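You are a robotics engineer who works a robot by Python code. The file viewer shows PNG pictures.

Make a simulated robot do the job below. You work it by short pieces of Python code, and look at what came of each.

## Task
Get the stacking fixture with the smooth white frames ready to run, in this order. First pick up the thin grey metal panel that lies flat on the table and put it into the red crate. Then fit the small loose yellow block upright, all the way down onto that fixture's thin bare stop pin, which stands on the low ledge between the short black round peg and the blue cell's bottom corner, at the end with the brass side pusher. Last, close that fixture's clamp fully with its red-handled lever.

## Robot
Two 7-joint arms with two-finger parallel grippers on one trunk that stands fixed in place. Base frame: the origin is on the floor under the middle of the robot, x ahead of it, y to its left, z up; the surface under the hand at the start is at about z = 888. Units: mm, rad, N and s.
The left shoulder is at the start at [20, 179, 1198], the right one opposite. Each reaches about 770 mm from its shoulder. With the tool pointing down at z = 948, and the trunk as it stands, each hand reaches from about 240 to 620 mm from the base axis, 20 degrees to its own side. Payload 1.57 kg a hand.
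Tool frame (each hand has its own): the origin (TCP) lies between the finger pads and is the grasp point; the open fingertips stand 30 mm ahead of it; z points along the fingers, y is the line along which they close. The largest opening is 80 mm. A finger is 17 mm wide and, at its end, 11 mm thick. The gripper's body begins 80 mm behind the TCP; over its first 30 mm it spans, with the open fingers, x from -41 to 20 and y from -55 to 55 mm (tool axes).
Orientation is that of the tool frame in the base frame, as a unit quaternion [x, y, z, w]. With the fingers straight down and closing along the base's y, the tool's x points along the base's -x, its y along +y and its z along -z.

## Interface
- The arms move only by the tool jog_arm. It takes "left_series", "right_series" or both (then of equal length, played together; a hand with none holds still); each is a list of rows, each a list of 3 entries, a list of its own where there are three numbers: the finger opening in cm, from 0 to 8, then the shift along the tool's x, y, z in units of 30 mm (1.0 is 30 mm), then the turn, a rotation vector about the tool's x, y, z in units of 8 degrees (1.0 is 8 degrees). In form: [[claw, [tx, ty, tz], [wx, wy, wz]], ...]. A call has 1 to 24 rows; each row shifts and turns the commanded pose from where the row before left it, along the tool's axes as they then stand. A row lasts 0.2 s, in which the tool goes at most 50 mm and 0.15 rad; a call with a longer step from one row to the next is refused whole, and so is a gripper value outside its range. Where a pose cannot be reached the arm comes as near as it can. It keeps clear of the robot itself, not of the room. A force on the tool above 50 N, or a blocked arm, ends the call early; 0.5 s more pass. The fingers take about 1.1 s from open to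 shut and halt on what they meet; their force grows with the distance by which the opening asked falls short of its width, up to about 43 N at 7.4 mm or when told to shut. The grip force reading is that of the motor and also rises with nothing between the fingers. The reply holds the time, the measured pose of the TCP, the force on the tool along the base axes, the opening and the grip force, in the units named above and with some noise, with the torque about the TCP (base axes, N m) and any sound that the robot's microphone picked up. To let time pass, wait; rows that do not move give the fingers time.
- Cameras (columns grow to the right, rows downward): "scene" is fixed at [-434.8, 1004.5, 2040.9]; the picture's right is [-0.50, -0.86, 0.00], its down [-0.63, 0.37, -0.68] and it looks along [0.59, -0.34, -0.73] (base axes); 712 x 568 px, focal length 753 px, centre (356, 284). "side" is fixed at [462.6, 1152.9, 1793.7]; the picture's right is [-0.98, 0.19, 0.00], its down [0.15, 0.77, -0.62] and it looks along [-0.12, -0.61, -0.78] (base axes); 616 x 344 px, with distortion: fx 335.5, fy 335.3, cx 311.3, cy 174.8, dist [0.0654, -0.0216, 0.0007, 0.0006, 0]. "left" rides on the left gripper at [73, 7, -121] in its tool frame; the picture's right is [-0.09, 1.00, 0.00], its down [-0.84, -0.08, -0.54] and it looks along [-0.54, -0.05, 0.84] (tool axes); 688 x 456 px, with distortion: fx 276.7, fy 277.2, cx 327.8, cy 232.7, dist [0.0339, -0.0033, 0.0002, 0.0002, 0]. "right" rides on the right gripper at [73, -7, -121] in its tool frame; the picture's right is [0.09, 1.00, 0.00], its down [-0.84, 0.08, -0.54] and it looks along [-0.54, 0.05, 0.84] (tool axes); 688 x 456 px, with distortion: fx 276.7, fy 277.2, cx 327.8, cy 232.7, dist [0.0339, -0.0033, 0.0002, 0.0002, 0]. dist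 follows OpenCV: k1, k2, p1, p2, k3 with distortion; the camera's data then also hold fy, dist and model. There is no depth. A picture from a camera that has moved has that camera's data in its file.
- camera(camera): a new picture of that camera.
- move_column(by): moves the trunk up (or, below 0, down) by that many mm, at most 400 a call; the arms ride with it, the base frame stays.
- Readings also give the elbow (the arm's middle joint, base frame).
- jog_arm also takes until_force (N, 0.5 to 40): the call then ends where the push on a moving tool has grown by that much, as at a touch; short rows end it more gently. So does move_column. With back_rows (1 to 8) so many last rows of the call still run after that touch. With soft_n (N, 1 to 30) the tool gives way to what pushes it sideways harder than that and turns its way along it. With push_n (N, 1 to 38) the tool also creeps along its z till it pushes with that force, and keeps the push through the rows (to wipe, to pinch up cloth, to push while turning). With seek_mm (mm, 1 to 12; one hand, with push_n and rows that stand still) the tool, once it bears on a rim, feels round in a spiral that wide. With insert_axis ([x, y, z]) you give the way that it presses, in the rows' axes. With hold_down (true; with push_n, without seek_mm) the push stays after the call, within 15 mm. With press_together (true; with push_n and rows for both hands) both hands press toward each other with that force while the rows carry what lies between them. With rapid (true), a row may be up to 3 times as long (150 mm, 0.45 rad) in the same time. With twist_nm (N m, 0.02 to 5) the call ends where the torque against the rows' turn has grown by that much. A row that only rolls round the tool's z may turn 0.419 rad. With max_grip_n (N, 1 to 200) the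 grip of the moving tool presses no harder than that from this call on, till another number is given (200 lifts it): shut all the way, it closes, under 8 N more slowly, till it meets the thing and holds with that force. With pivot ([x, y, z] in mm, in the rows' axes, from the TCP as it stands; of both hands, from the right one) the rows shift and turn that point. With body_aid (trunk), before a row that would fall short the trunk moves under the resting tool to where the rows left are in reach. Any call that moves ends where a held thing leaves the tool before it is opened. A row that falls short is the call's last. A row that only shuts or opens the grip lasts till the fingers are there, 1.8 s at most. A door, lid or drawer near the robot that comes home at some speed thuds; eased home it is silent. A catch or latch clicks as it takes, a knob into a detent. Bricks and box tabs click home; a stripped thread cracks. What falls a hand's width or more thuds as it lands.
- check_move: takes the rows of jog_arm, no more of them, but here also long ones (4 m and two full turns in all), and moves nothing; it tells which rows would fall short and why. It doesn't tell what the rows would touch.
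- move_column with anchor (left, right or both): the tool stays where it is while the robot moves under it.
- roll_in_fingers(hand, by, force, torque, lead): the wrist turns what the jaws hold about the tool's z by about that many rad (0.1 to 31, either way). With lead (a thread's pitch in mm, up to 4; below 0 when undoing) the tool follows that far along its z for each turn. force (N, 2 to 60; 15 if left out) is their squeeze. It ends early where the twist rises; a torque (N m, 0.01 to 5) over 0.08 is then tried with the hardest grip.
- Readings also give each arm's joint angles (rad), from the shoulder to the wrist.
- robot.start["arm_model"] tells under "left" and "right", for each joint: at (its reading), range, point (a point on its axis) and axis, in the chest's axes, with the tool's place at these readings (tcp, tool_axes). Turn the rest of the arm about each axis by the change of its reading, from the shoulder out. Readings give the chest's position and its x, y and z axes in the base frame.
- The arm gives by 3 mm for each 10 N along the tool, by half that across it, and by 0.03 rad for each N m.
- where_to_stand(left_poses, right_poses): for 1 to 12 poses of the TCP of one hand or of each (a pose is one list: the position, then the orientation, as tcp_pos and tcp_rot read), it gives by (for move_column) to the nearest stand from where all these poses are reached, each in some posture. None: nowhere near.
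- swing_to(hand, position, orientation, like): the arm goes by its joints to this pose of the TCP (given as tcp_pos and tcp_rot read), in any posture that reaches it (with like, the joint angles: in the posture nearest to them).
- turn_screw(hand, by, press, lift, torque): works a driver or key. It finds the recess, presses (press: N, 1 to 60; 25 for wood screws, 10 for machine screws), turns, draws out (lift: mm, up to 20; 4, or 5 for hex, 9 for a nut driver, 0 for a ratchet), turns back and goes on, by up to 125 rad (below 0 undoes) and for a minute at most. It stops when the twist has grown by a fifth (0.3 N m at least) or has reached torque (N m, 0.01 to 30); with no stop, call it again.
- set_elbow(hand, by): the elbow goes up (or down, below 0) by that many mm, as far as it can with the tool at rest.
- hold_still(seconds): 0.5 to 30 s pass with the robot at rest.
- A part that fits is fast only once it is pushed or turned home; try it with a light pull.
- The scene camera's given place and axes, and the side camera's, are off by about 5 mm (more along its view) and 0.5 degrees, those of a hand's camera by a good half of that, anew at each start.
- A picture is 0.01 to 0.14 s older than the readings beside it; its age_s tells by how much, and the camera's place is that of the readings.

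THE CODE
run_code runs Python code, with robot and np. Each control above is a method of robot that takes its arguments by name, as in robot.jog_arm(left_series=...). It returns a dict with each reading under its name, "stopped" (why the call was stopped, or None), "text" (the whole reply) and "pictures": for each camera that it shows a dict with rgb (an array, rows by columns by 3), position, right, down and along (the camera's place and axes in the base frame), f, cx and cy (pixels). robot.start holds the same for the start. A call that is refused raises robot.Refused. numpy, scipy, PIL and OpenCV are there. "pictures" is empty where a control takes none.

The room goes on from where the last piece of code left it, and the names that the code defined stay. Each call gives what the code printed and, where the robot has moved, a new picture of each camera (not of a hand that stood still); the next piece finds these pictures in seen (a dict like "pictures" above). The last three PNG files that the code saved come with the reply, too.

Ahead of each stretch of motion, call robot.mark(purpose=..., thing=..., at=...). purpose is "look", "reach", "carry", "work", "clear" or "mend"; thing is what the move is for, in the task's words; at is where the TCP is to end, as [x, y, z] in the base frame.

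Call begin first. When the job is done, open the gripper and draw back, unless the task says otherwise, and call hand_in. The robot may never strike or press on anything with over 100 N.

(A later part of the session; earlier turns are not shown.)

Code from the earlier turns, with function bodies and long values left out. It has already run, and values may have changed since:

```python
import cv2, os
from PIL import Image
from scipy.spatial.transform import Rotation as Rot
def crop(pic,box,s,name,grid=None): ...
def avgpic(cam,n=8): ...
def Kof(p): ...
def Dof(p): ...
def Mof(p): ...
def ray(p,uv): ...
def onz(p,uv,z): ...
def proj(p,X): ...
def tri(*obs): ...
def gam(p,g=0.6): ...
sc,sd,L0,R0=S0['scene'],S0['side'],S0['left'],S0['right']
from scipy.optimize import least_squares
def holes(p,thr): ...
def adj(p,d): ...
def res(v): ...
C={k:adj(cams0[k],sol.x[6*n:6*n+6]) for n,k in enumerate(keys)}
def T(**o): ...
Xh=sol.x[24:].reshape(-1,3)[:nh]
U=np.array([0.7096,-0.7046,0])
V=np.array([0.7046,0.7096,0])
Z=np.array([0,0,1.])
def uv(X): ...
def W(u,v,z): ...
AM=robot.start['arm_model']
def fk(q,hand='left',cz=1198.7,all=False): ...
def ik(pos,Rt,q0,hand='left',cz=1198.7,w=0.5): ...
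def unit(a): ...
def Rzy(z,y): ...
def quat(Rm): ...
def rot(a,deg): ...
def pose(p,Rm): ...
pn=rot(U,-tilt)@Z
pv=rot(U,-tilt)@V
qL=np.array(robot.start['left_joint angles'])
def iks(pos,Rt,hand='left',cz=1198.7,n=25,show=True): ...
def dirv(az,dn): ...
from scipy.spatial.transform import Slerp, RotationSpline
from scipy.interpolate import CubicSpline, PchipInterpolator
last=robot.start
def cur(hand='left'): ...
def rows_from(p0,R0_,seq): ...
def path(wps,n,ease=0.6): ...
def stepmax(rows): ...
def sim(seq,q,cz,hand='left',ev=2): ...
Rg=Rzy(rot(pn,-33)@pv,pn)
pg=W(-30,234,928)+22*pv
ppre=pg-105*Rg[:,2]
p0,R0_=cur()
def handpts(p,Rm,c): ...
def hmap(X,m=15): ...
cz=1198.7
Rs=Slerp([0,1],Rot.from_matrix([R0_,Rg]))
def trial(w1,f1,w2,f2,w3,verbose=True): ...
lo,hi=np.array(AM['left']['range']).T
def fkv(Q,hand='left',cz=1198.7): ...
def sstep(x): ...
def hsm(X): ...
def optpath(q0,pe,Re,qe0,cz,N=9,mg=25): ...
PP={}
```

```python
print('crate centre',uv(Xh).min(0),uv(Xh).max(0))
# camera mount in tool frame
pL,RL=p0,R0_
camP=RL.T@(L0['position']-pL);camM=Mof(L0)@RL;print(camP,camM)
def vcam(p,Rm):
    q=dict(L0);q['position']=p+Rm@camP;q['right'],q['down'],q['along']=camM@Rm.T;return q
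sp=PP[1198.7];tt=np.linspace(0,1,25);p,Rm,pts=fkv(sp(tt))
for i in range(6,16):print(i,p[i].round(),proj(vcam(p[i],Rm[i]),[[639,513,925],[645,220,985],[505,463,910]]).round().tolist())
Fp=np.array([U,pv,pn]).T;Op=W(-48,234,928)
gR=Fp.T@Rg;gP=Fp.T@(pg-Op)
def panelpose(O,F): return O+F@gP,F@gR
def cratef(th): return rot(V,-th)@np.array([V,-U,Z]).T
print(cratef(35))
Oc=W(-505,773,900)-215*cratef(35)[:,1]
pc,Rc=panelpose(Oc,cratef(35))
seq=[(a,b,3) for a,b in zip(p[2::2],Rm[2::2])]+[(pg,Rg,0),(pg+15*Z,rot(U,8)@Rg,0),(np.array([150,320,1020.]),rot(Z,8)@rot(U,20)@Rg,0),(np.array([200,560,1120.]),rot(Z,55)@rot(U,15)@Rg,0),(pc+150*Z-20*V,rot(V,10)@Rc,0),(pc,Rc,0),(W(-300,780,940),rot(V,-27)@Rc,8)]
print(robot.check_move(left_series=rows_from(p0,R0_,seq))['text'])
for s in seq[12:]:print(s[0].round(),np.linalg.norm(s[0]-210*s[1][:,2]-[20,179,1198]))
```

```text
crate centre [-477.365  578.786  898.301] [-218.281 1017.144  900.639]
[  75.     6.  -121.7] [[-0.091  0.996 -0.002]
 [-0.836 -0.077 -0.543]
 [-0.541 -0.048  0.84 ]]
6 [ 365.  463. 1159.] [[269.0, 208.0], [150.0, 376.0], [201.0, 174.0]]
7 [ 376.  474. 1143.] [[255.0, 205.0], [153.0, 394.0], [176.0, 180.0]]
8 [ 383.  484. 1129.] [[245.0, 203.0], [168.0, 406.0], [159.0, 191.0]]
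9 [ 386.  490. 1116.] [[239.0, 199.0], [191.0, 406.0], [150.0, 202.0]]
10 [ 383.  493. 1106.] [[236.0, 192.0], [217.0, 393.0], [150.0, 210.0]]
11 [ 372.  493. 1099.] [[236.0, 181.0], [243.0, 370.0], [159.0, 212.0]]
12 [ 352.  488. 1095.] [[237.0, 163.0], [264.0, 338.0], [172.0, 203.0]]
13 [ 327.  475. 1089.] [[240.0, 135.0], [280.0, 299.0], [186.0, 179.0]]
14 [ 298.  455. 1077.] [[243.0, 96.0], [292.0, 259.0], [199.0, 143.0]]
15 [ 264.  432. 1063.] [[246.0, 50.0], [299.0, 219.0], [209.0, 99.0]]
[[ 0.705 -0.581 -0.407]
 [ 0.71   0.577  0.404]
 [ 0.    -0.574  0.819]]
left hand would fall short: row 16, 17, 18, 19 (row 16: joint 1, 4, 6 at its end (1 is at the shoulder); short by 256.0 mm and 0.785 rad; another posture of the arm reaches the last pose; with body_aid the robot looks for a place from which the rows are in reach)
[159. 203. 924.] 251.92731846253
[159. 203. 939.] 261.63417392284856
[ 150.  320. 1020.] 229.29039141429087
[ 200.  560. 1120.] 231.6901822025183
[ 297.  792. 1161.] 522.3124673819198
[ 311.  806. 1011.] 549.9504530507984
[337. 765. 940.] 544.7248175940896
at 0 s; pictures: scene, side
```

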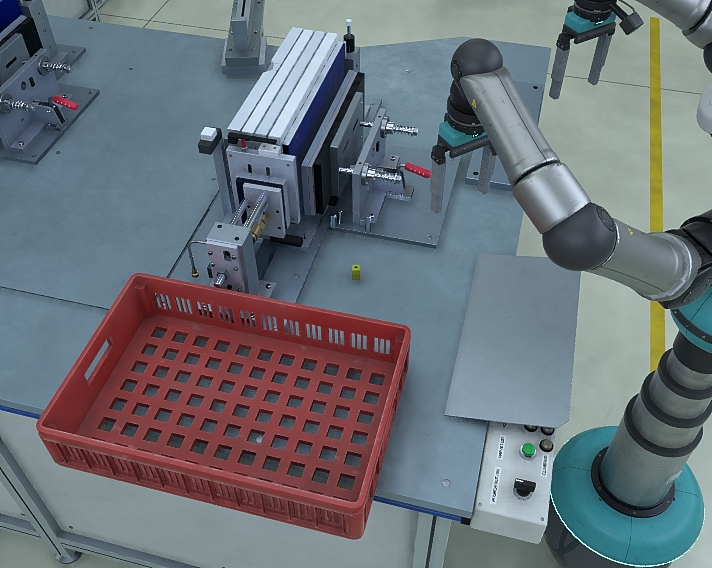

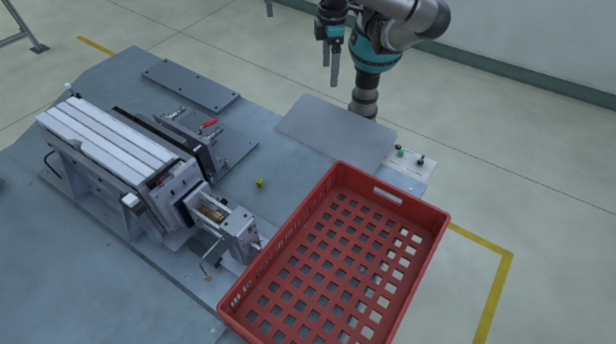

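```python
def show(r,hand='left'):
    global last
    last=r
    print('t',r['t'],'stop',r['stopped'],'| pos',r[hand+'_tcp_pos'],'uv',uv(r[hand+'_tcp_pos']).round(1),'F',r[hand+'_contact_force'],'T',r[hand+'_wrist_torque'],'gap',r[hand+'_finger_gap'],'gf',r[hand+'_gripper_force'])
    print('   q',r[hand+'_joint angles'],'elb',r[hand+'_elbow'],'cz',r['chest position'][2],{k:v for k,v in r.items() if k not in robot.start})
def CZ(): return last['chest position'][2]
def QL(): return np.array(last['left_joint angles'])
robot.mark(purpose='reach',thing='thin grey metal panel',at=pg.tolist())
show(robot.move_column(by=90,anchor='left'))
qg,e,m=ik(ppre,Rg,np.array([-0.4,0.87,-1.27,2.0,-1.6,-1.56,0.6]),cz=CZ())
sp=optpath(QL(),ppre,Rg,qg,CZ(),mg=30)
tt=np.linspace(0,1,35);Q=sp(tt);p,Rm,pts=fkv(Q,cz=CZ())
for i in range(2,35,2):print(i,p[i].round(),uv(p[i]).round(),Q[i].round(2),int(hmap(handpts(p[i],Rm[i],3)).min()),proj(vcam(p[i],Rm[i]),[[639,513,925],[645,220,985],[505,463,910]]).round().tolist())
print(robot.check_move(left_series=rows_from(*cur(),[(a,b,3) for a,b in zip(p[2::2],Rm[2::2])]))['text'])
```

```text
t 1.9 stop None | pos [272.2, 410.1, 1281.2] uv [ -95.8  482.8 1281.2] F [-0.3, 0.4, 0.3] T [0.03, -0.03, 0.02] gap 79.8 gf 0.1
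   q [0.26, 1.965, 0.108, 1.78, 2.04, -1.841, 0.244] elb [15.8, 447.6, 1406.2] cz 1288.3 {}
cost 30911.827487871466
2 [ 289.  419. 1252.] [ -90.  501. 1252.] [ 0.28  1.87  0.09  1.91  1.82 -1.79  0.29] 327 [[366.0, 261.0], [232.0, 311.0], [337.0, 212.0]]
4 [ 305.  428. 1224.] [ -85.  519. 1224.] [ 0.3   1.77  0.06  2.03  1.58 -1.78  0.33] 297 [[345.0, 250.0], [208.0, 322.0], [310.0, 202.0]]
6 [ 322.  434. 1198.] [ -77.  535. 1198.] [ 0.3   1.66  0.01  2.13  1.32 -1.78  0.37] 268 [[326.0, 241.0], [186.0, 337.0], [284.0, 195.0]]
8 [ 339.  439. 1173.] [ -69.  550. 1173.] [ 0.28  1.56 -0.07  2.21  1.05 -1.78  0.39] 243 [[307.0, 233.0], [165.0, 357.0], [258.0, 189.0]]
10 [ 354.  442. 1149.] [ -60.  563. 1149.] [ 0.25  1.46 -0.15  2.26  0.75 -1.79  0.4 ] 218 [[289.0, 228.0], [149.0, 384.0], [234.0, 188.0]]
12 [ 366.  442. 1126.] [ -52.  571. 1126.] [ 0.21  1.36 -0.26  2.29  0.44 -1.79  0.4 ] 196 [[273.0, 226.0], [142.0, 413.0], [212.0, 189.0]]
14 [ 372.  437. 1106.] [ -44.  572. 1106.] [ 0.15  1.26 -0.36  2.29  0.11 -1.79  0.4 ] 177 [[260.0, 223.0], [147.0, 438.0], [195.0, 191.0]]
16 [ 370.  425. 1091.] [ -37.  562. 1091.] [ 0.08  1.17 -0.46  2.29 -0.22 -1.78  0.41] 165 [[246.0, 216.0], [165.0, 444.0], [182.0, 191.0]]
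18 [ 359.  407. 1082.] [ -32.  541. 1082.] [ 0.    1.11 -0.55  2.29 -0.54 -1.78  0.41] 142 [[232.0, 204.0], [188.0, 428.0], [173.0, 185.0]]
20 [ 337.  383. 1072.] [ -31.  509. 1072.] [-0.1   1.06 -0.64  2.29 -0.83 -1.79  0.43] 106 [[223.0, 188.0], [212.0, 394.0], [172.0, 175.0]]
22 [ 307.  355. 1061.] [ -33.  468. 1061.] [-0.21  1.02 -0.72  2.29 -1.1  -1.79  0.45] 70 [[218.0, 168.0], [232.0, 353.0], [177.0, 159.0]]
24 [ 272.  327. 1053.] [ -37.  424. 1053.] [-0.33  0.99 -0.8   2.29 -1.34 -1.79  0.47] 53 [[214.0, 144.0], [243.0, 313.0], [180.0, 138.0]]
26 [ 233.  297. 1048.] [ -44.  375. 1048.] [-0.46  0.97 -0.87  2.29 -1.56 -1.78  0.47] 46 [[213.0, 116.0], [250.0, 274.0], [183.0, 111.0]]
28 [ 188.  266. 1045.] [ -54.  321. 1045.] [-0.58  0.95 -0.96  2.3  -1.75 -1.79  0.46] 36 [[218.0, 85.0], [259.0, 235.0], [192.0, 81.0]]
30 [ 143.  237. 1037.] [ -66.  269. 1037.] [-0.69  0.93 -1.07  2.28 -1.9  -1.78  0.46] 64 [[239.0, 52.0], [277.0, 200.0], [216.0, 49.0]]
32 [ 100.  208. 1009.] [ -76.  218. 1009.] [-0.76  0.87 -1.16  2.18 -1.97 -1.76  0.5 ] 53 [[283.0, 15.0], [313.0, 164.0], [264.0, 12.0]]
34 [ 55. 179. 941.] [-87. 166. 941.] [-0.77  0.77 -1.22  1.95 -1.91 -1.69  0.61] 896 [[368.0, -31.0], [382.0, 130.0], [355.0, -33.0]]
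every row is in reach
at 2 s; pictures: scene, right, side
```

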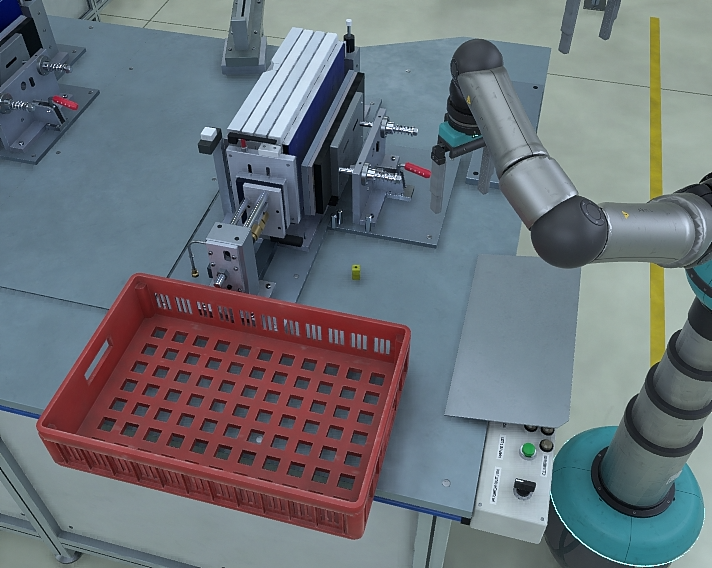

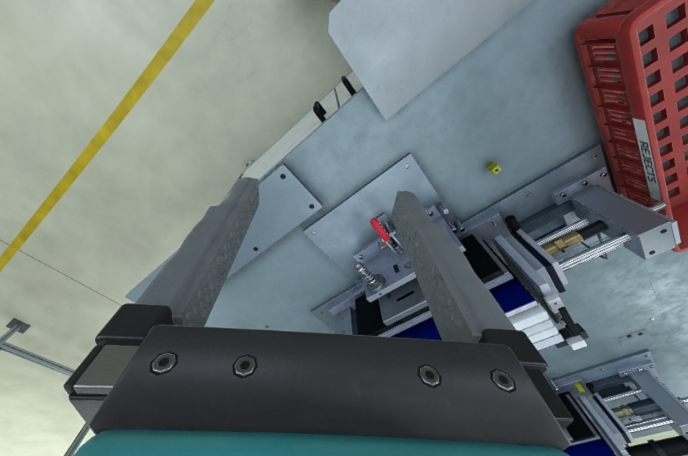

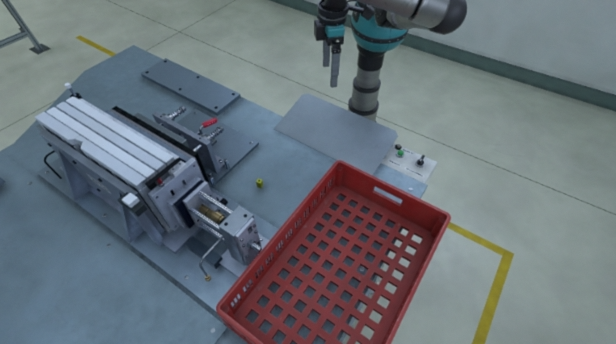

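```python
CMD=[None]
def go(seq,start=None,**kw):
    s=start if start is not None else (CMD[0] if CMD[0] is not None else cur())
    rows=rows_from(s[0],s[1],seq)
    r=robot.jog_arm(left_series=rows,**kw);show(r)
    pm,Rr=cur();print('   err',(pm-seq[-1][0]).round(1),np.degrees(Rot.from_matrix(Rr@seq[-1][1].T).as_rotvec()).round(2))
    CMD[0]=None if r['stopped'] else (seq[-1][0],seq[-1][1])
    return r
def chk(seq,start=None):
    s=start if start is not None else (CMD[0] if CMD[0] is not None else cur())
    rows=rows_from(s[0],s[1],seq);print(np.round(stepmax(rows),3),robot.check_move(left_series=rows)['text'])
def easet(n,e=0.5): t=np.arange(1,n+1)/n;return (1-e)*t+e*(3*t*t-2*t**3)
t=easet(17,0.4);p,Rm,_=fkv(sp(t*22/34),cz=CZ())
seq=[(a,b,c) for a,b,c in zip(p,Rm,8-5.4*t)];chk(seq)
r=go(seq)
L1=avgpic('left');L1['tcp']=cur()
crop(gam(L1,0.75),(100,60,400,440),3,'a.png',20)
```

```text
[22.247  0.124] left hand would fall short: row 14, 15, 16, 17 (row 14: joint 1, 2 at its end (1 is at the shoulder); short by 10.0 mm and 0.052 rad; another posture of the arm reaches the last pose; with body_aid the robot looks for a place from which the rows are in reach)
t 5.2 stop None | pos [355.7, 404.3, 1082.7] uv [ -32.5  537.5 1082.7] F [1.0, 0.2, 0.6] T [0.0, 0.03, 0.01] gap 34.1 gf 0.1
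   q [-1.166, 2.56, 0.063, 2.304, 0.431, -1.899, 1.798] elb [252.0, 336.1, 1360.8] cz 1288.6 {'left hand out of reach, approached as far as the arm can': 'row 14 (row 14: joint 1, 2 at its end (1 is at the shoulder); short by 11.0 mm and 0.052 rad)', "left joints allow a turn about the tool's z of": [4.712, -1.222]}
   err [49.1 48.8 21.2] [-11.22   5.86   7.3 ]
at 5 s; pictures: scene, left, side, a.png
```

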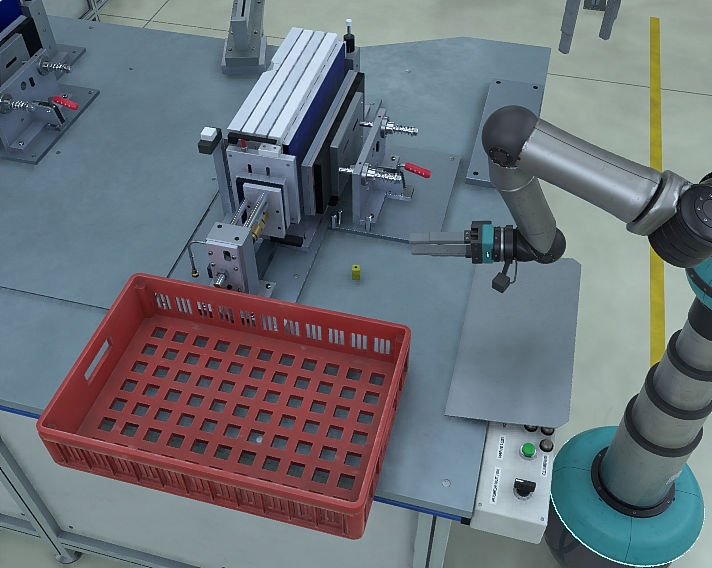

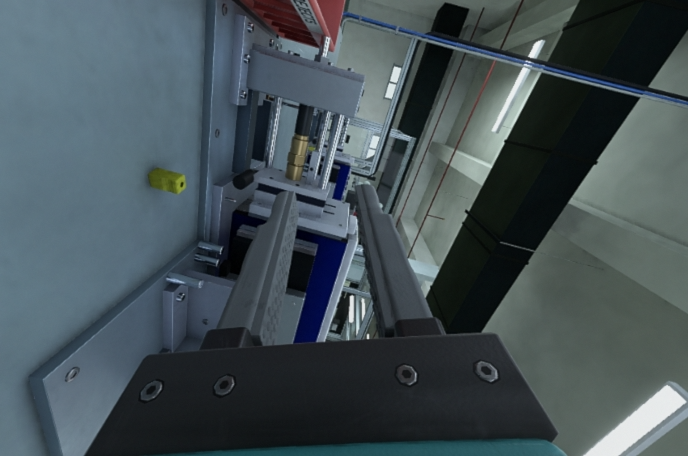

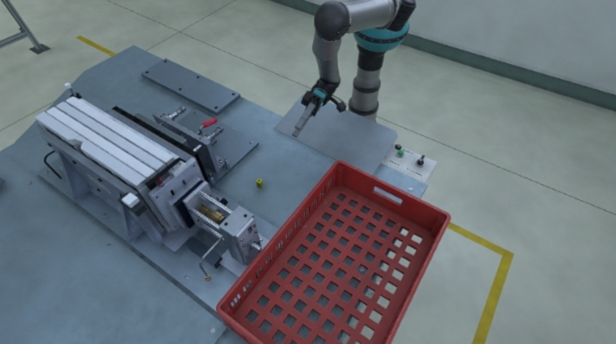

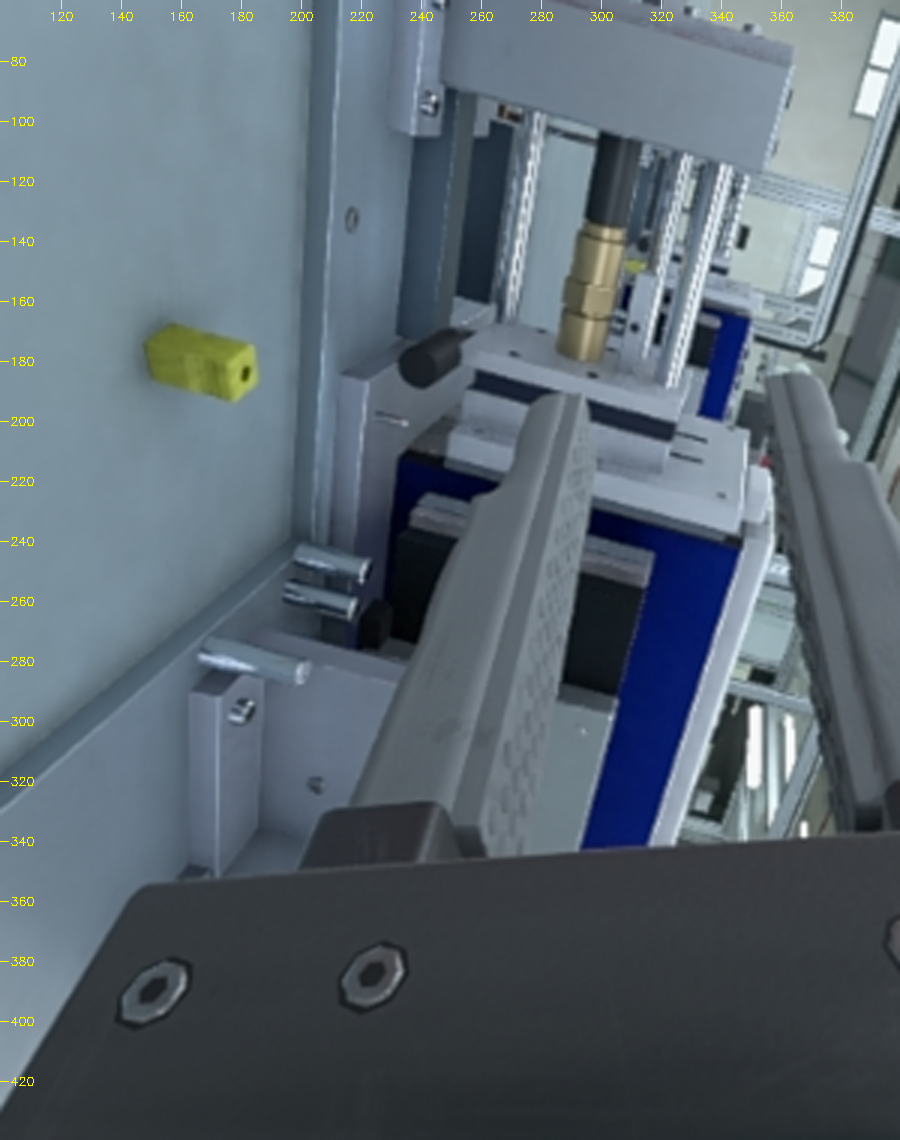

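```python
CMD[0]=None
def go(seq,start=None,force=False,**kw):
    s=start if start is not None else (CMD[0] if CMD[0] is not None else cur())
    rows=rows_from(s[0],s[1],seq)
    c=robot.check_move(left_series=rows)['text']
    if 'every row is in reach' not in c and not force: raise RuntimeError(c)
    r=robot.jog_arm(left_series=rows,**kw);show(r)
    pm,Rr=cur();print('   err',(pm-seq[-1][0]).round(1),np.degrees(Rot.from_matrix(Rr@seq[-1][1].T).as_rotvec()).round(2))
    CMD[0]=None if (r['stopped'] or np.linalg.norm(pm-seq[-1][0])>8) else (seq[-1][0],seq[-1][1])
    return r
q0=QL()
for k in (24,28,31):
    qe=sp(k/34);print(k)
    Q=np.linspace(q0,qe,7);p,Rm,pts=fkv(Q,cz=CZ())
    for i in range(7):print('  ',p[i].round(),pts[3][i].round(),int(hmap(handpts(p[i],Rm[i],3)).min()))
sp2=optpath(q0,ppre,Rg,qg,CZ(),mg=30)
Q=sp2(np.linspace(0,1,11));p,Rm,pts=fkv(Q,cz=CZ())
for i in range(11):print(p[i].round(),Rm[i][:,2].round(2),Q[i].round(2),pts[3][i].round(),int(hmap(handpts(p[i],Rm[i],3)).min()))
p,Rm,_=fkv(sp2(easet(22)),cz=CZ());chk([(a,b,2.6) for a,b in zip(p,Rm)])
```

```text
24
   [ 355.  403. 1081.] [ 256.  338. 1359.] 139
   [ 340.  456. 1098.] [ 199.  398. 1364.] 153
   [ 313.  486. 1096.] [ 135.  442. 1346.] 144
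   [ 286.  487. 1080.] [  73.  466. 1307.] 82
   [ 270.  458. 1059.] [  23.  469. 1250.] 93
   [ 266.  402. 1046.] [  -9.  450. 1183.] 60
   [ 272.  327. 1053.] [ -19.  412. 1115.] 53
28
   [ 355.  403. 1081.] [ 256.  338. 1359.] 139
   [ 334.  455. 1085.] [ 200.  400. 1355.] 139
   [ 297.  479. 1073.] [ 134.  445. 1334.] 123
   [ 258.  468. 1051.] [  68.  468. 1295.] 52
   [ 225.  424. 1030.] [   8.  468. 1243.] 55
   [ 203.  352. 1024.] [ -40.  445. 1183.] 36
   [ 188.  266. 1045.] [ -70.  402. 1122.] 36
31
   [ 355.  403. 1081.] [ 256.  338. 1359.] 139
   [ 327.  460. 1076.] [ 200.  402. 1350.] 131
   [ 279.  484. 1056.] [ 132.  447. 1326.] 67
   [ 226.  468. 1026.] [  61.  469. 1288.] -13
   [ 179.  411. 1000.] [  -6.  466. 1239.] 34
   [144. 323. 996.] [ -63.  440. 1185.] 14
   [ 121.  223. 1027.] [-104.  392. 1131.] 59
cost 17872.4156454728
[ 355.  403. 1081.] [ 0.61  0.78 -0.13] [-1.17  2.56  0.06  2.3   0.43 -1.9   1.8 ] [ 256.  338. 1359.] 139
[ 368.  449. 1103.] [ 0.7   0.7  -0.14] [-0.91  2.28 -0.13  2.29  0.03 -1.71  1.55] [ 184.  403. 1381.] 166
[ 346.  452. 1091.] [ 0.79  0.61 -0.07] [-0.92  2.07 -0.22  2.29 -0.35 -1.75  1.44] [ 142.  438. 1348.] 141
[ 316.  440. 1083.] [0.86 0.52 0.01] [-0.91  1.88 -0.32  2.29 -0.71 -1.79  1.31] [  99.  460. 1316.] 117
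[ 278.  417. 1068.] [0.9  0.43 0.05] [-0.9   1.69 -0.45  2.29 -1.03 -1.79  1.19] [  54.  470. 1283.] 89
[ 234.  385. 1052.] [0.93 0.36 0.07] [-0.9   1.53 -0.57  2.29 -1.3  -1.78  1.08] [  13.  470. 1253.] 61
[ 190.  347. 1042.] [0.95 0.3  0.07] [-0.91  1.39 -0.71  2.29 -1.55 -1.79  0.96] [ -23.  462. 1228.] 50
[ 145.  304. 1037.] [0.96 0.26 0.05] [-0.93  1.26 -0.85  2.29 -1.76 -1.78  0.83] [ -57.  450. 1208.] 40
[ 106.  258. 1027.] [ 0.97  0.23 -0.  ] [-0.93  1.11 -0.99  2.27 -1.92 -1.74  0.71] [ -93.  429. 1185.] 62
[  69.  209. 1002.] [ 0.98  0.21 -0.07] [-0.93  0.91 -1.09  2.16 -2.01 -1.69  0.63] [-131.  394. 1159.] 39
[ 55. 179. 941.] [ 0.97  0.2  -0.15] [-0.86  0.74 -1.11  1.95 -1.96 -1.62  0.64] [-147.  358. 1128.] 896
[34.447  0.073] every row is in reach
at 5 s; pictures: scene, side
```

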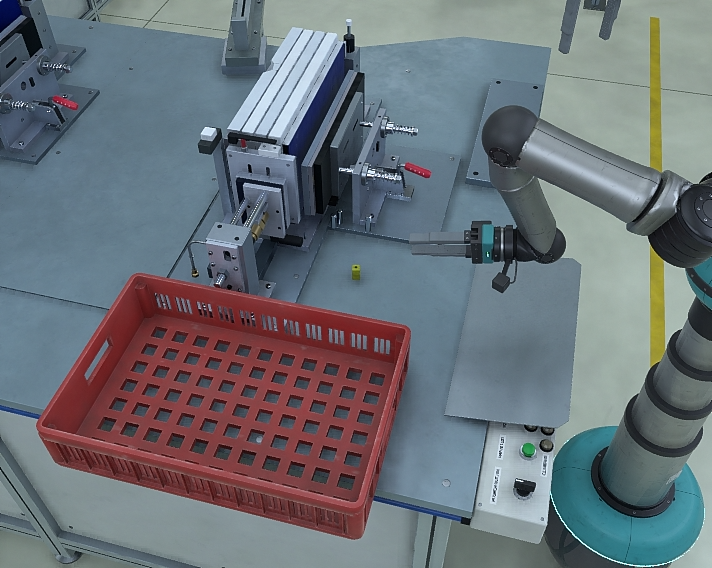

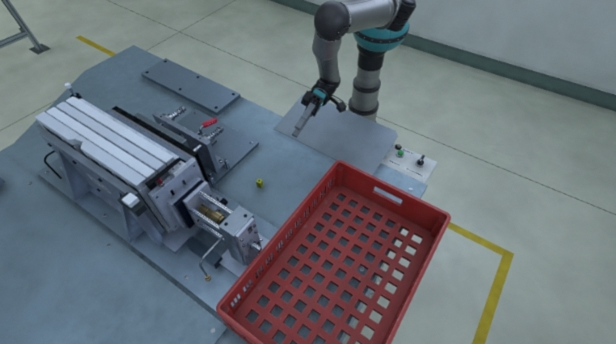

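```python
def ok(seq,start=None):
    s=start if start is not None else (CMD[0] if CMD[0] is not None else cur())
    return 'every row is in reach' in robot.check_move(left_series=rows_from(s[0],s[1],seq))['text']
best=[(a,b,2.6) for a,b in zip(p,Rm)]
for ts in ([.5,.7,.8,.9],[.3,.5,.7,.8,.9],[.2,.35,.5,.7,.8,.9]):
    pp,RR,_=fkv(sp2(np.array(ts)),cz=CZ())
    seq=path([(*cur(),2.6)]+[(a,b,2.6) for a,b in zip(pp,RR)]+[(ppre,Rg,2.6)],20,0.4)
    o=ok(seq);print(ts,o,min(int(hmap(handpts(*s)).min()) for s in seq))
    if o: best=seq;break
r=go(best)
L2=avgpic('left');L2['tcp']=cur()
Image.fromarray(cv2.resize(np.ascontiguousarray(np.rot90(gam(L2,0.7))),None,fx=2,fy=2,interpolation=cv2.INTER_CUBIC)).save('a.png')
```

```text
[0.5, 0.7, 0.8, 0.9] False 38
[0.3, 0.5, 0.7, 0.8, 0.9] True 36
t 9.7 stop None | pos [58.5, 178.3, 940.1] uv [-84.1 167.7 940.1] F [0.5, -0.7, 0.1] T [-0.02, -0.02, -0.03] gap 25.9 gf 0.1
   q [-0.874, 0.731, -1.072, 1.958, -1.962, -1.595, 0.641] elb [-148.5, 356.4, 1129.6] cz 1288.5 {"left joints allow a turn about the tool's z of": [2.443, -2.443]}
   err [ 1.3 -3.   0.4] [-0.02 -0.24  0.32]
at 10 s; pictures: scene, left, side, a.png
```

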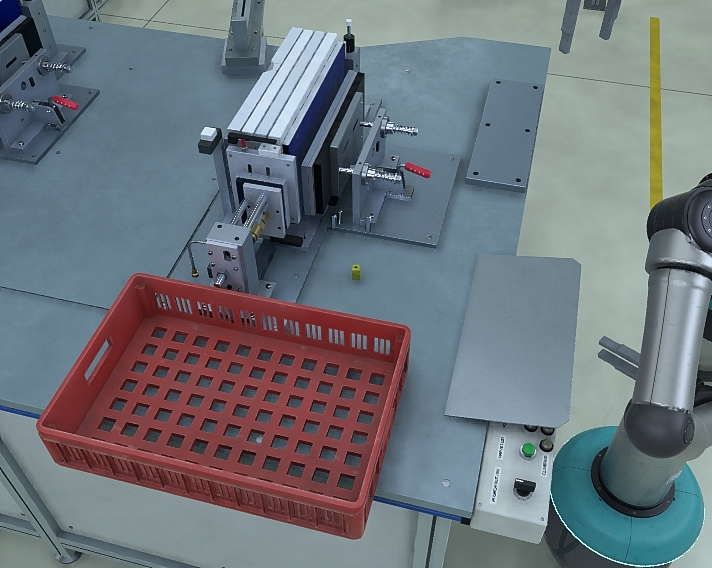

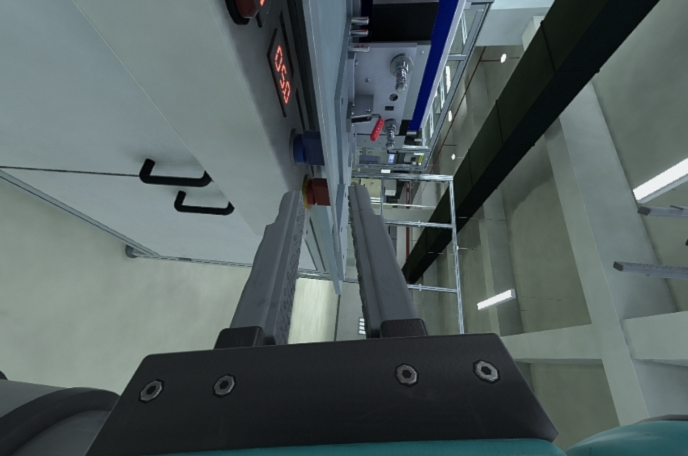

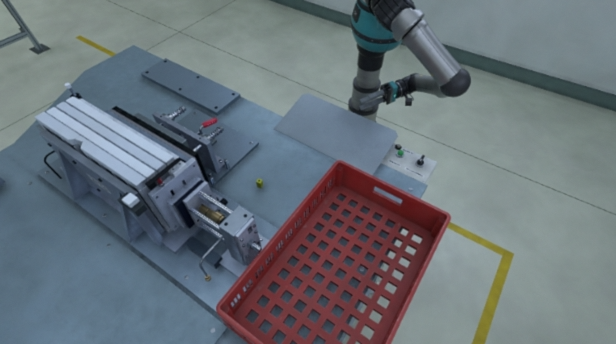

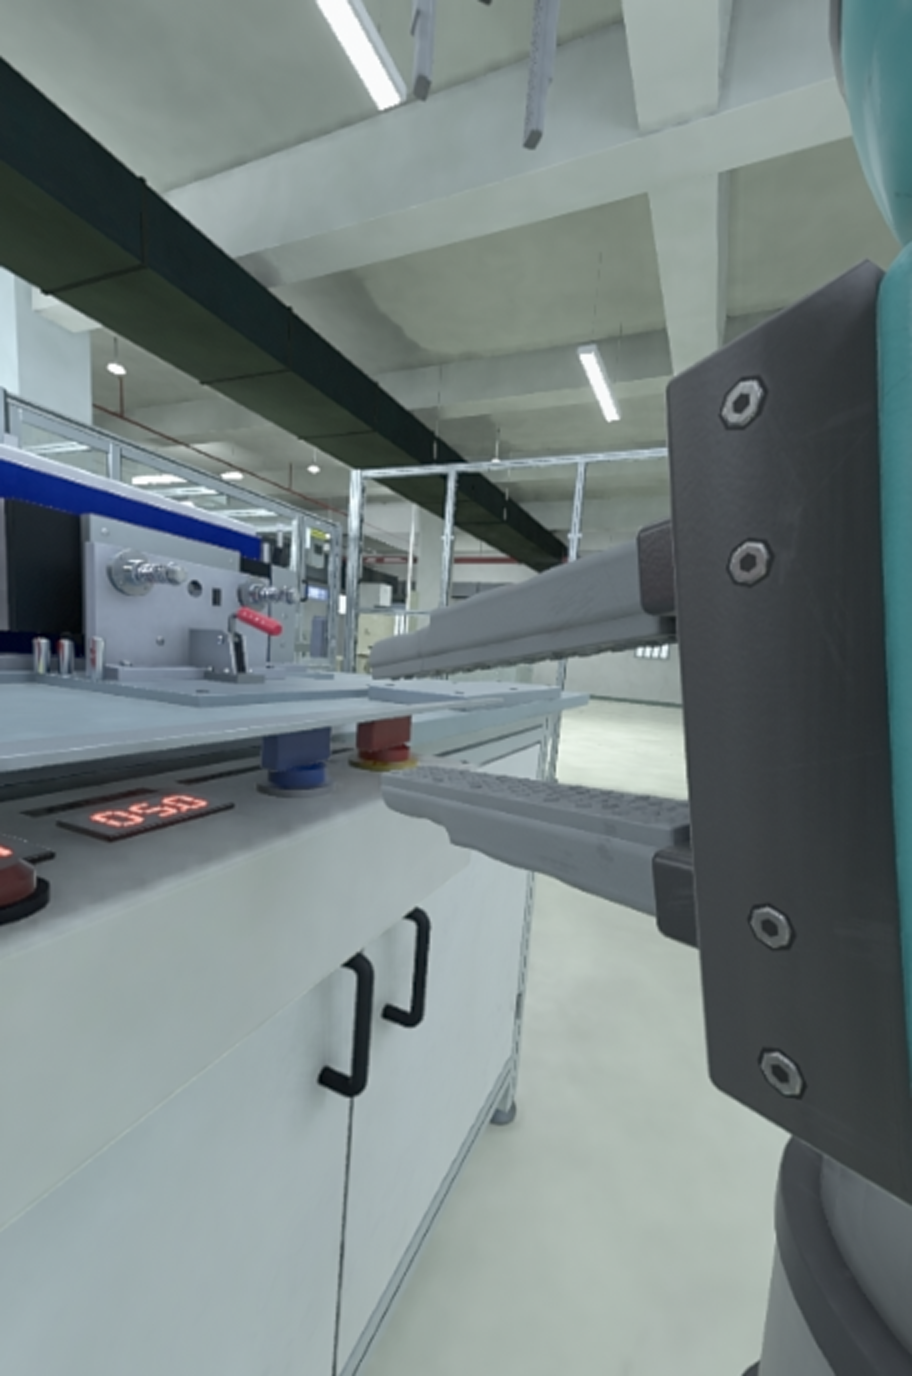

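```python
for z in (878,883):
    print(z,'blue',uv(onz(L2,(293,146.5),z)),'red',uv(onz(L2,(305,191.5),z)),'disp',[uv(onz(L2,q,z)).round() for q in [(276,29),(268,56),(285,117),(291,93)]],'redbtn',uv(onz(L2,(240,24),z)),'front',uv(onz(L2,(212,0),z)),uv(onz(L2,(278,165),z)))
crop(gam(L2,0.7),(200,0,420,310),4,'a.png',20)
for u in(-150,-100,-50,0,50,142):print(u,proj(L2,W(u,234,928)))
crop(gam(L2,0.7),(335,90,415,160),12,'b.png',10)
```

```text
878 blue [ 13.147 302.993 878.   ] red [ 98.238 302.268 878.   ] disp [array([-83., 333., 878.]), array([-82., 302., 878.]), array([-26., 303., 878.]), array([-25., 334., 878.])] redbtn [-118.97   273.944  878.   ] front [-140.585  253.1    878.   ] [-15.296 256.675 878.   ]
883 blue [ -1.195 290.55  883.   ] red [ 78.482 289.871 883.   ] disp [array([-91., 319., 883.]), array([-91., 290., 883.]), array([-38., 291., 883.]), array([-37., 320., 883.])] redbtn [-124.908  263.348  883.   ] front [-145.148  243.83   883.   ] [-27.83  247.178 883.   ]
-150 [307.599  -0.571]
-100 [320.298 106.381]
-50 [327.133 163.697]
0 [331.433 199.644]
50 [334.396 224.366]
142 [337.984 254.254]
at 10 s; pictures: a.png, b.png
```

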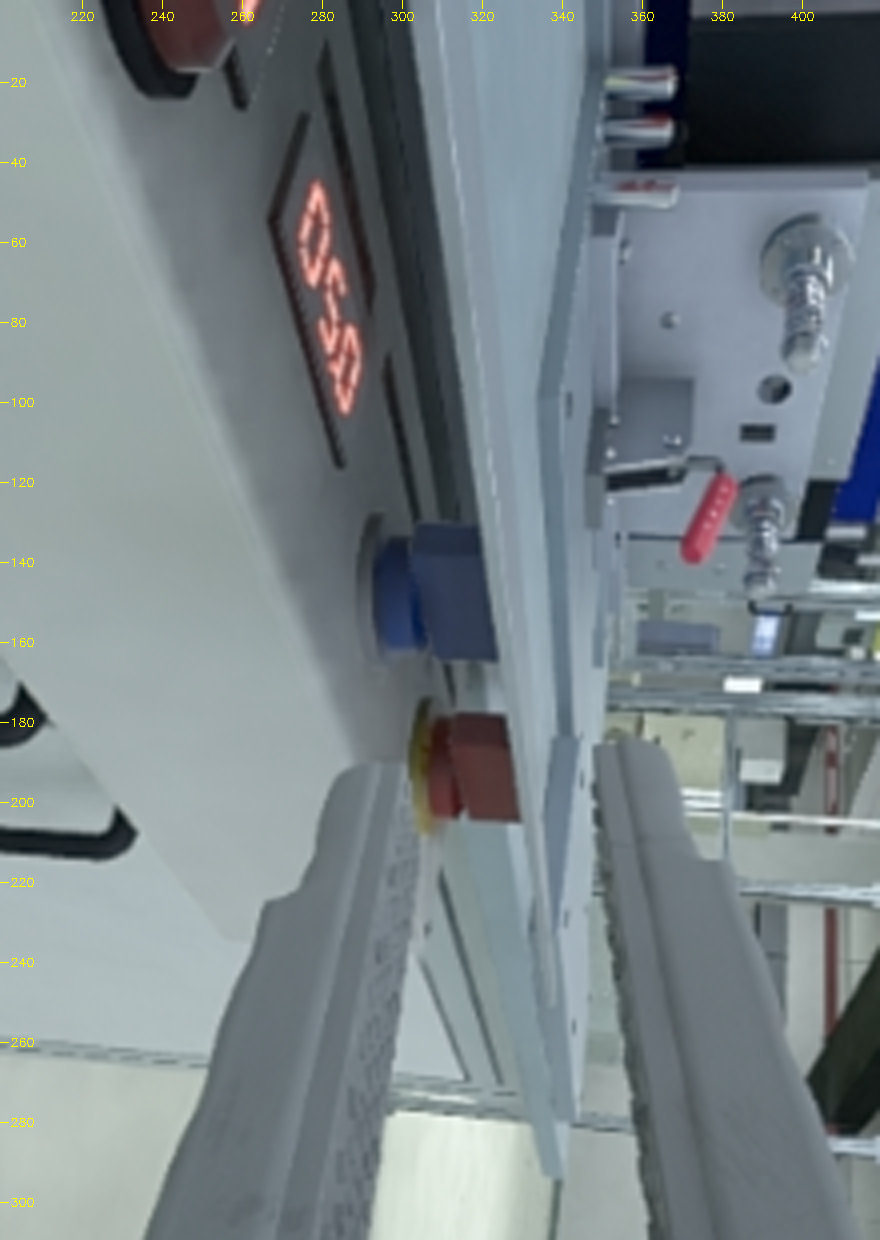

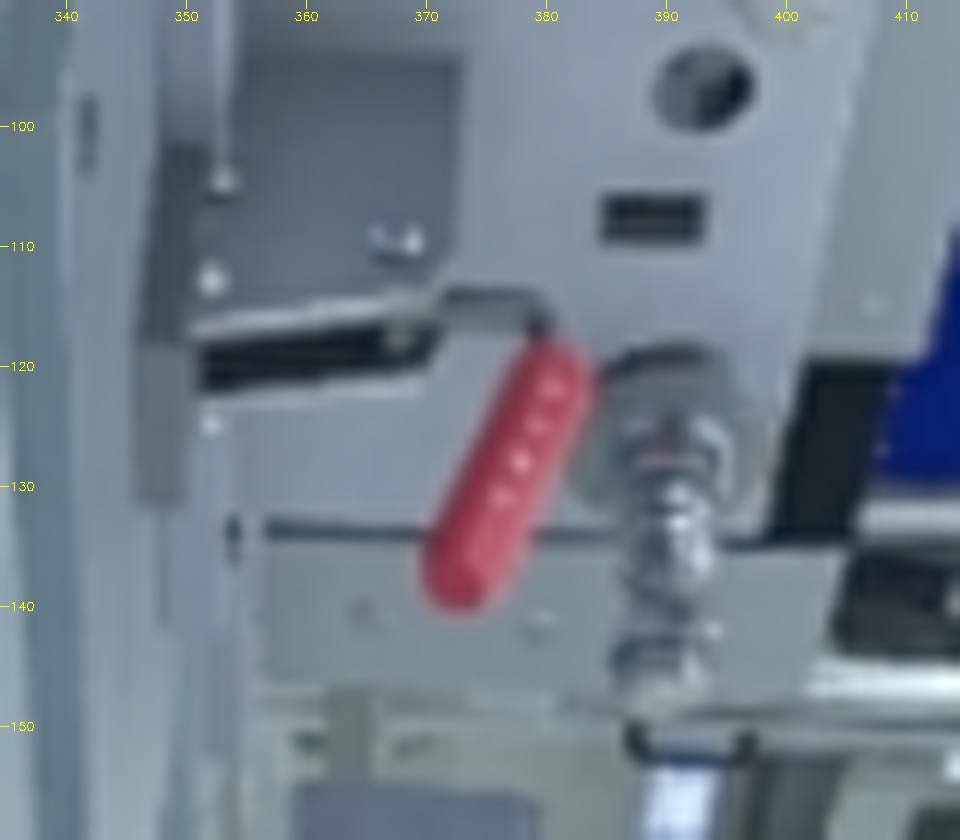

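```python
CMD[0]=None
pg=W(-63,234,928)+25*pv
robot.mark(purpose='reach',thing='thin grey metal panel',at=pg.tolist())
seq=path([(*cur(),2.6),(pg,Rg,2.0)],8,0.8)
r=go(seq)
print(np.round((cur()[0]-pg)@pn,1))
F0=np.array(r['left_contact_force'])
if not r['stopped'] and np.linalg.norm(F0)<2.5 and (cur()[0]-pg)@pn>-1.6:
    r=go([(pg,Rg,0)]*2)
```

```text
t 11.6 stop None | pos [136.0, 228.6, 924.4] uv [-64.6 258.  924.4] F [-0.3, 0.1, -0.4] T [-0.01, -0.01, -0.06] gap 19.9 gf 0.1
   q [-0.763, 0.88, -0.937, 2.032, -1.742, -1.456, 0.682] elb [-106.9, 389.1, 1130.2] cz 1288.5 {"left joints allow a turn about the tool's z of": [3.84, -2.269]}
   err [-1.5  0.7  0.8] [ 0.22  0.45 -0.09]
0.7
t 12.5 stop None | pos [135.8, 228.7, 925.0] uv [-64.8 258.  925. ] F [-0.8, 1.6, 5.7] T [0.02, -0.28, 0.0] gap 3.0 gf 43.6
   q [-0.763, 0.88, -0.935, 2.032, -1.749, -1.463, 0.688] elb [-106.9, 389.1, 1130.2] cz 1288.5 {'left_mean force': [-0.52, 0.99, 3.93], 'right_mean force': [0.12, -0.03, 0.22], "left joints allow a turn about the tool's z of": [3.84, -2.269]}
   err [-1.7  0.8  1.4] [-0.04 -0.38 -0.02]
at 13 s; pictures: scene, left, side
```

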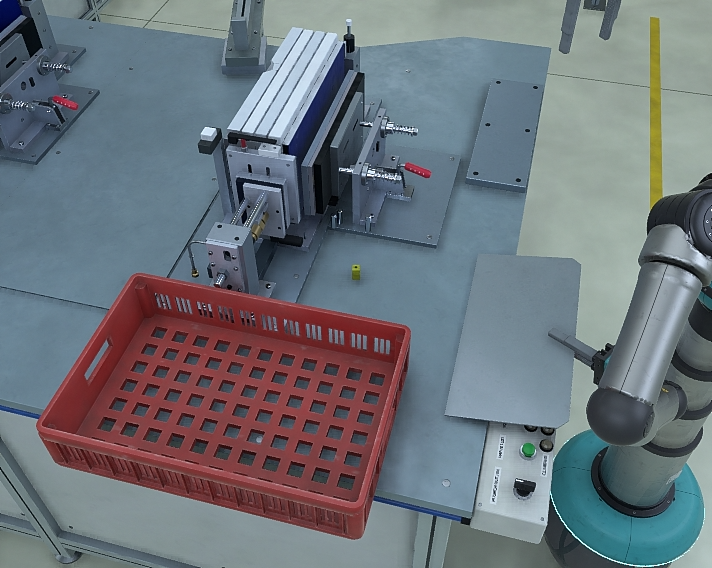

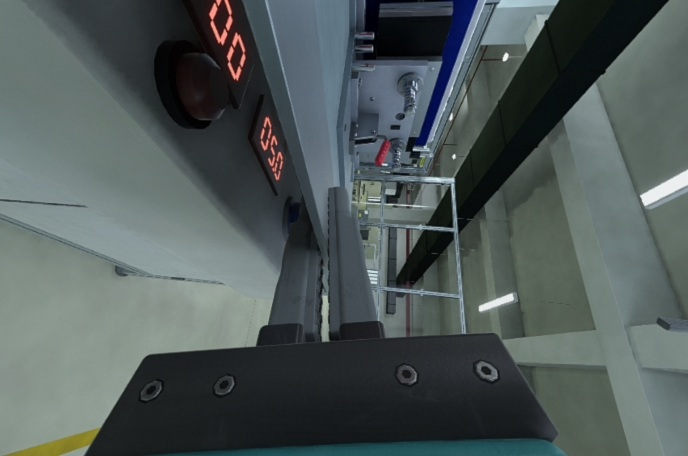

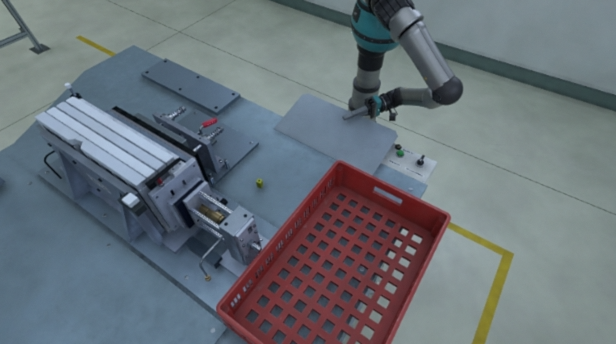

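```python
pG,RG=cur()
Op=W(-48,234,928);gR=Fp.T@RG;gP=Fp.T@(pG-Op);gP[2]=0;print(gP)
Lg=avgpic('left',3)
robot.mark(purpose='carry',thing='thin grey metal panel',at=W(-350,760,1010).tolist())
CMD[0]=None
seq=path([(pG,RG,0),(pG+[0,0,18],rot(U,3)@RG,0),(pG+[0,12,60],rot(U,12)@RG,0)],7,0.8)
r=go(seq)
```

```text
[-16.779  24.125   0.   ]
t 14.2 stop None | pos [137.3, 242.1, 982.7] uv [-73.2 268.5 982.7] F [-0.1, -0.2, -6.3] T [-0.36, 0.5, -0.01] gap 3.0 gf 43.1
   q [-0.829, 0.951, -0.902, 2.126, -1.88, -1.578, 0.56] elb [-107.4, 402.8, 1149.1] cz 1288.5 {"left joints allow a turn about the tool's z of": [3.665, -2.443]}
   err [ 1.5  1.4 -2.3] [0.09 0.77 0.05]
at 14 s; pictures: scene, left, side
```

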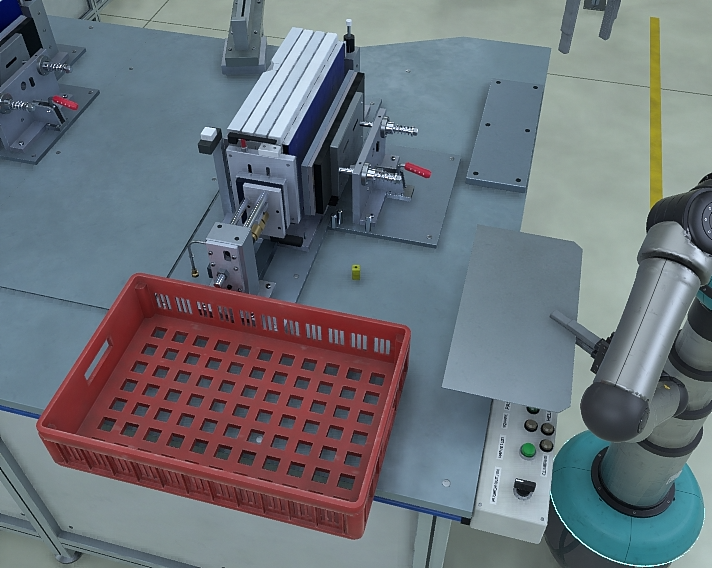

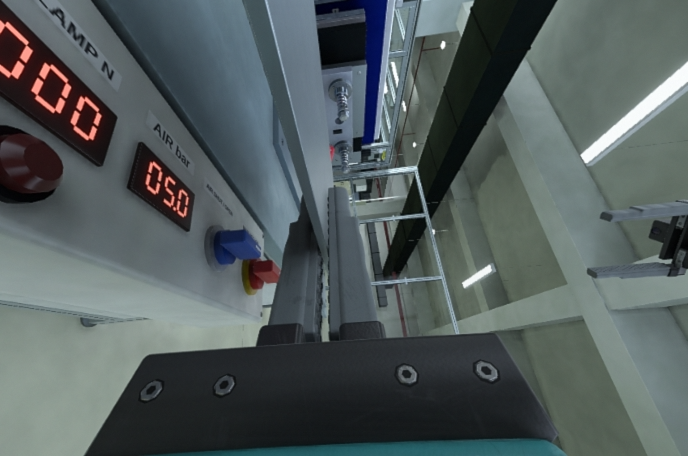

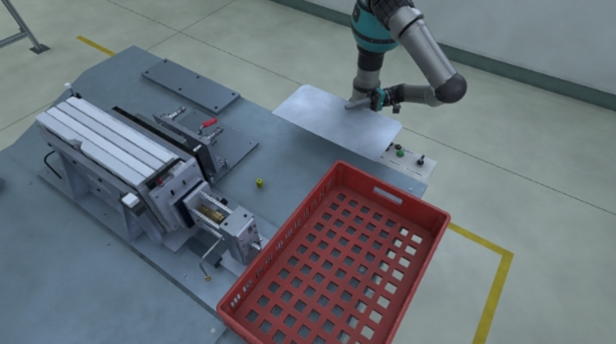

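```python
cornP=np.array([[209.5,215.4,1],[-209.5,215.4,1],[-209.5,19,1],[-190,0,1],[190,0,1],[209.5,19,1]])
cornT=(cornP-gP)@gR
def panel_now(p,Rm,pts=cornT): return pts@Rm.T+p
def recal(pic,k):
    q=dict(C[k]);q['rgb']=pic['rgb']
    if 'fl' in pic:q['fl']=pic['fl']
    return q
def overlay(pic,X,box,s,name,closed=True):
    c=crop(pic,box,s,name,20);u_=(proj(pic,X)-box[:2]+.5)*s
    for a in np.atleast_2d(u_):cv2.circle(c,tuple(int(round(t)) for t in a),3,(0,255,0),1)
    Image.fromarray(c).save(name)
overlay(recal(seen['scene'],'sc'),panel_now(*cur()),(420,200,620,440),4,'a.png')
gridP=np.array([[a,b,0] for a in np.linspace(-210,210,9) for b in np.linspace(0,215,5)]);gridT=(gridP-gP)@gR
BOX=np.array([[-430,900,367,2000,0,890],[-420,130,245,367,0,920],
[-527,-169,529,541,880,1008],[-527,-169,1056,1067,880,1008],[-181,-169,529,1067,880,1008],[-527,-516,529,1067,880,1008],
[-140,-65,845,960,880,1088],[-175,-130,880,920,980,1020],[-70,80,840,960,880,1115],[80,470,785,1000,880,1150],[195,420,630,740,880,1048],[285,320,575,700,880,1005]],float)
def sdf(X,B=None):
    B=BOX if B is None else B
    Y=uv(X)[:,None,:];c=(B[:,0::2]+B[:,1::2])/2;h=(B[:,1::2]-B[:,0::2])/2
    d=np.abs(Y-c)-h;return (np.linalg.norm(np.maximum(d,0),axis=2)+np.minimum(d.max(2),0)).min(1)
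def segd(X,a,b):
    t=np.clip(((X-a)*(b-a)).sum(-1)/((b-a)**2).sum(-1),0,1);return np.linalg.norm(X-a-t[...,None]*(b-a),axis=-1)
TH=32;UF=-503;VC=780
def setpose(th,uf,zf,vc=VC): return panelpose(W(uf,vc,zf)-215.4*cratef(th)[:,1],cratef(th))
pA,RA=setpose(12,-478,1045)
def optcarry(q0,pe,Re,qe0,cz,N=8):
    HP=np.vstack([handpts(np.zeros(3),np.eye(3),0)[::3],gridT])
    def f(x):
        Q=np.vstack([q0,x.reshape(-1,7)]);Qf=CubicSpline(np.arange(N+1),Q)(np.linspace(0,N,3*N+1))
        p,Rm,pts=fkv(Qf,cz=cz);X=np.einsum('nij,kj->nki',Rm,HP)+p[:,None]
        B=np.vstack([BOX,[-527,-169,529,1067,0,1008]]);B[:,4]=0
        cl=sdf(X.reshape(-1,3),B).reshape(len(p),-1).min(1)
        fa=segd(X[:,-45:],pts[4][:,None],pts[5][:,None]).min(1)
        dR=(Rot.from_matrix(Rm[1:])*Rot.from_matrix(Rm[:-1]).inv()).as_rotvec()
        return np.r_[np.diff(p,axis=0).ravel(),400*dR.ravel(),60*np.diff(Qf,axis=0).ravel(),20*(p[-1]-pe),5000*Rot.from_matrix(Rm[-1]@Re.T).as_rotvec(),
          5*np.minimum(cl-35,0),5*np.minimum(fa-85,0),150*(Rm@gR.T)[:,2,0],1500*np.minimum(np.minimum(Qf-lo,hi-Qf)[2:]-0.25,0).ravel()]
    s=least_squares(f,np.linspace(q0,qe0,N+1)[1:].ravel(),max_nfev=80);print('cost',s.cost)
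    return CubicSpline(np.linspace(0,1,N+1),np.vstack([q0,s.x.reshape(-1,7)]))
qA,e,m=ik(pA,RA,np.array([0.2,1.,0,1.0,-0.5,-1.3,-0.3]),cz=CZ());print(qA,e,m)
sp3=optcarry(QL(),pA,RA,qA,CZ())
Q=sp3(easet(24,0.7));p,Rm,pts=fkv(Q,cz=CZ())
for i in range(1,24,2):
    X=panel_now(p[i],Rm[i],gridT);print(uv(p[i]).round(),Rm[i][:,2].round(2),Q[i].round(2),uv(pts[3][i]).round(),int(sdf(X).min()),int(sdf(handpts(p[i],Rm[i],0)).min()),int(segd(X,pts[4][i],pts[5][i]).min()))
seq3=[(a,b,0) for a,b in zip(p,Rm)];chk(seq3)
```

```text
[ 0.562  0.858 -0.056  0.838 -0.662 -1.278  0.067] 0.0025382558911481424 0.7291269483134986
cost 18093.465402804653
[ -81.  285. 1000.] [0.96 0.26 0.05] [-0.82  1.01 -0.9   2.18 -1.84 -1.64  0.53] [-359.  226. 1157.] 58 27 105
[ -92.  317. 1015.] [0.94 0.35 0.07] [-0.82  1.07 -0.84  2.24 -1.74 -1.71  0.51] [-358.  243. 1167.] 39 34 96
[-106.  362. 1024.] [0.89 0.45 0.1 ] [-0.84  1.12 -0.71  2.25 -1.59 -1.75  0.52] [-356.  257. 1177.] 37 35 94
[-123.  416. 1028.] [0.81 0.57 0.12] [-0.83  1.15 -0.53  2.23 -1.4  -1.76  0.55] [-353.  269. 1182.] 38 37 96
[-145.  471. 1036.] [0.7  0.7  0.14] [-0.82  1.17 -0.36  2.18 -1.19 -1.76  0.55] [-349.  278. 1185.] 40 37 96
[-172.  520. 1056.] [0.56 0.81 0.17] [-0.81  1.18 -0.17  2.13 -1.   -1.76  0.52] [-346.  285. 1188.] 34 36 93
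[-195.  564. 1074.] [0.41 0.9  0.13] [-0.74  1.2  -0.04  2.08 -0.76 -1.75  0.47] [-339.  299. 1191.] 38 39 88
[-219.  606. 1098.] [0.26 0.96 0.07] [-0.67  1.23  0.11  2.   -0.54 -1.72  0.41] [-332.  311. 1196.] 35 28 85
[-245.  651. 1107.] [0.11 0.99 0.  ] [-0.42  1.19  0.1   1.81 -0.42 -1.65  0.31] [-316.  321. 1180.] 35 43 84
[-268.  700. 1098.] [-0.03  1.   -0.07] [-0.03  1.1  -0.05  1.49 -0.4  -1.54  0.2 ] [-277.  342. 1154.] 60 43 92
[-281.  742. 1088.] [-0.13  0.98 -0.13] [ 0.34  1.01 -0.2   1.13 -0.43 -1.42  0.15] [-227.  370. 1147.] 48 41 107
[-291.  763. 1085.] [-0.2   0.97 -0.17] [ 0.59  0.95 -0.29  0.84 -0.47 -1.33  0.15] [-190.  390. 1156.] 47 42 118
[30.07   0.092] every row is in reach
at 14 s; pictures: scene, side, a.png
```

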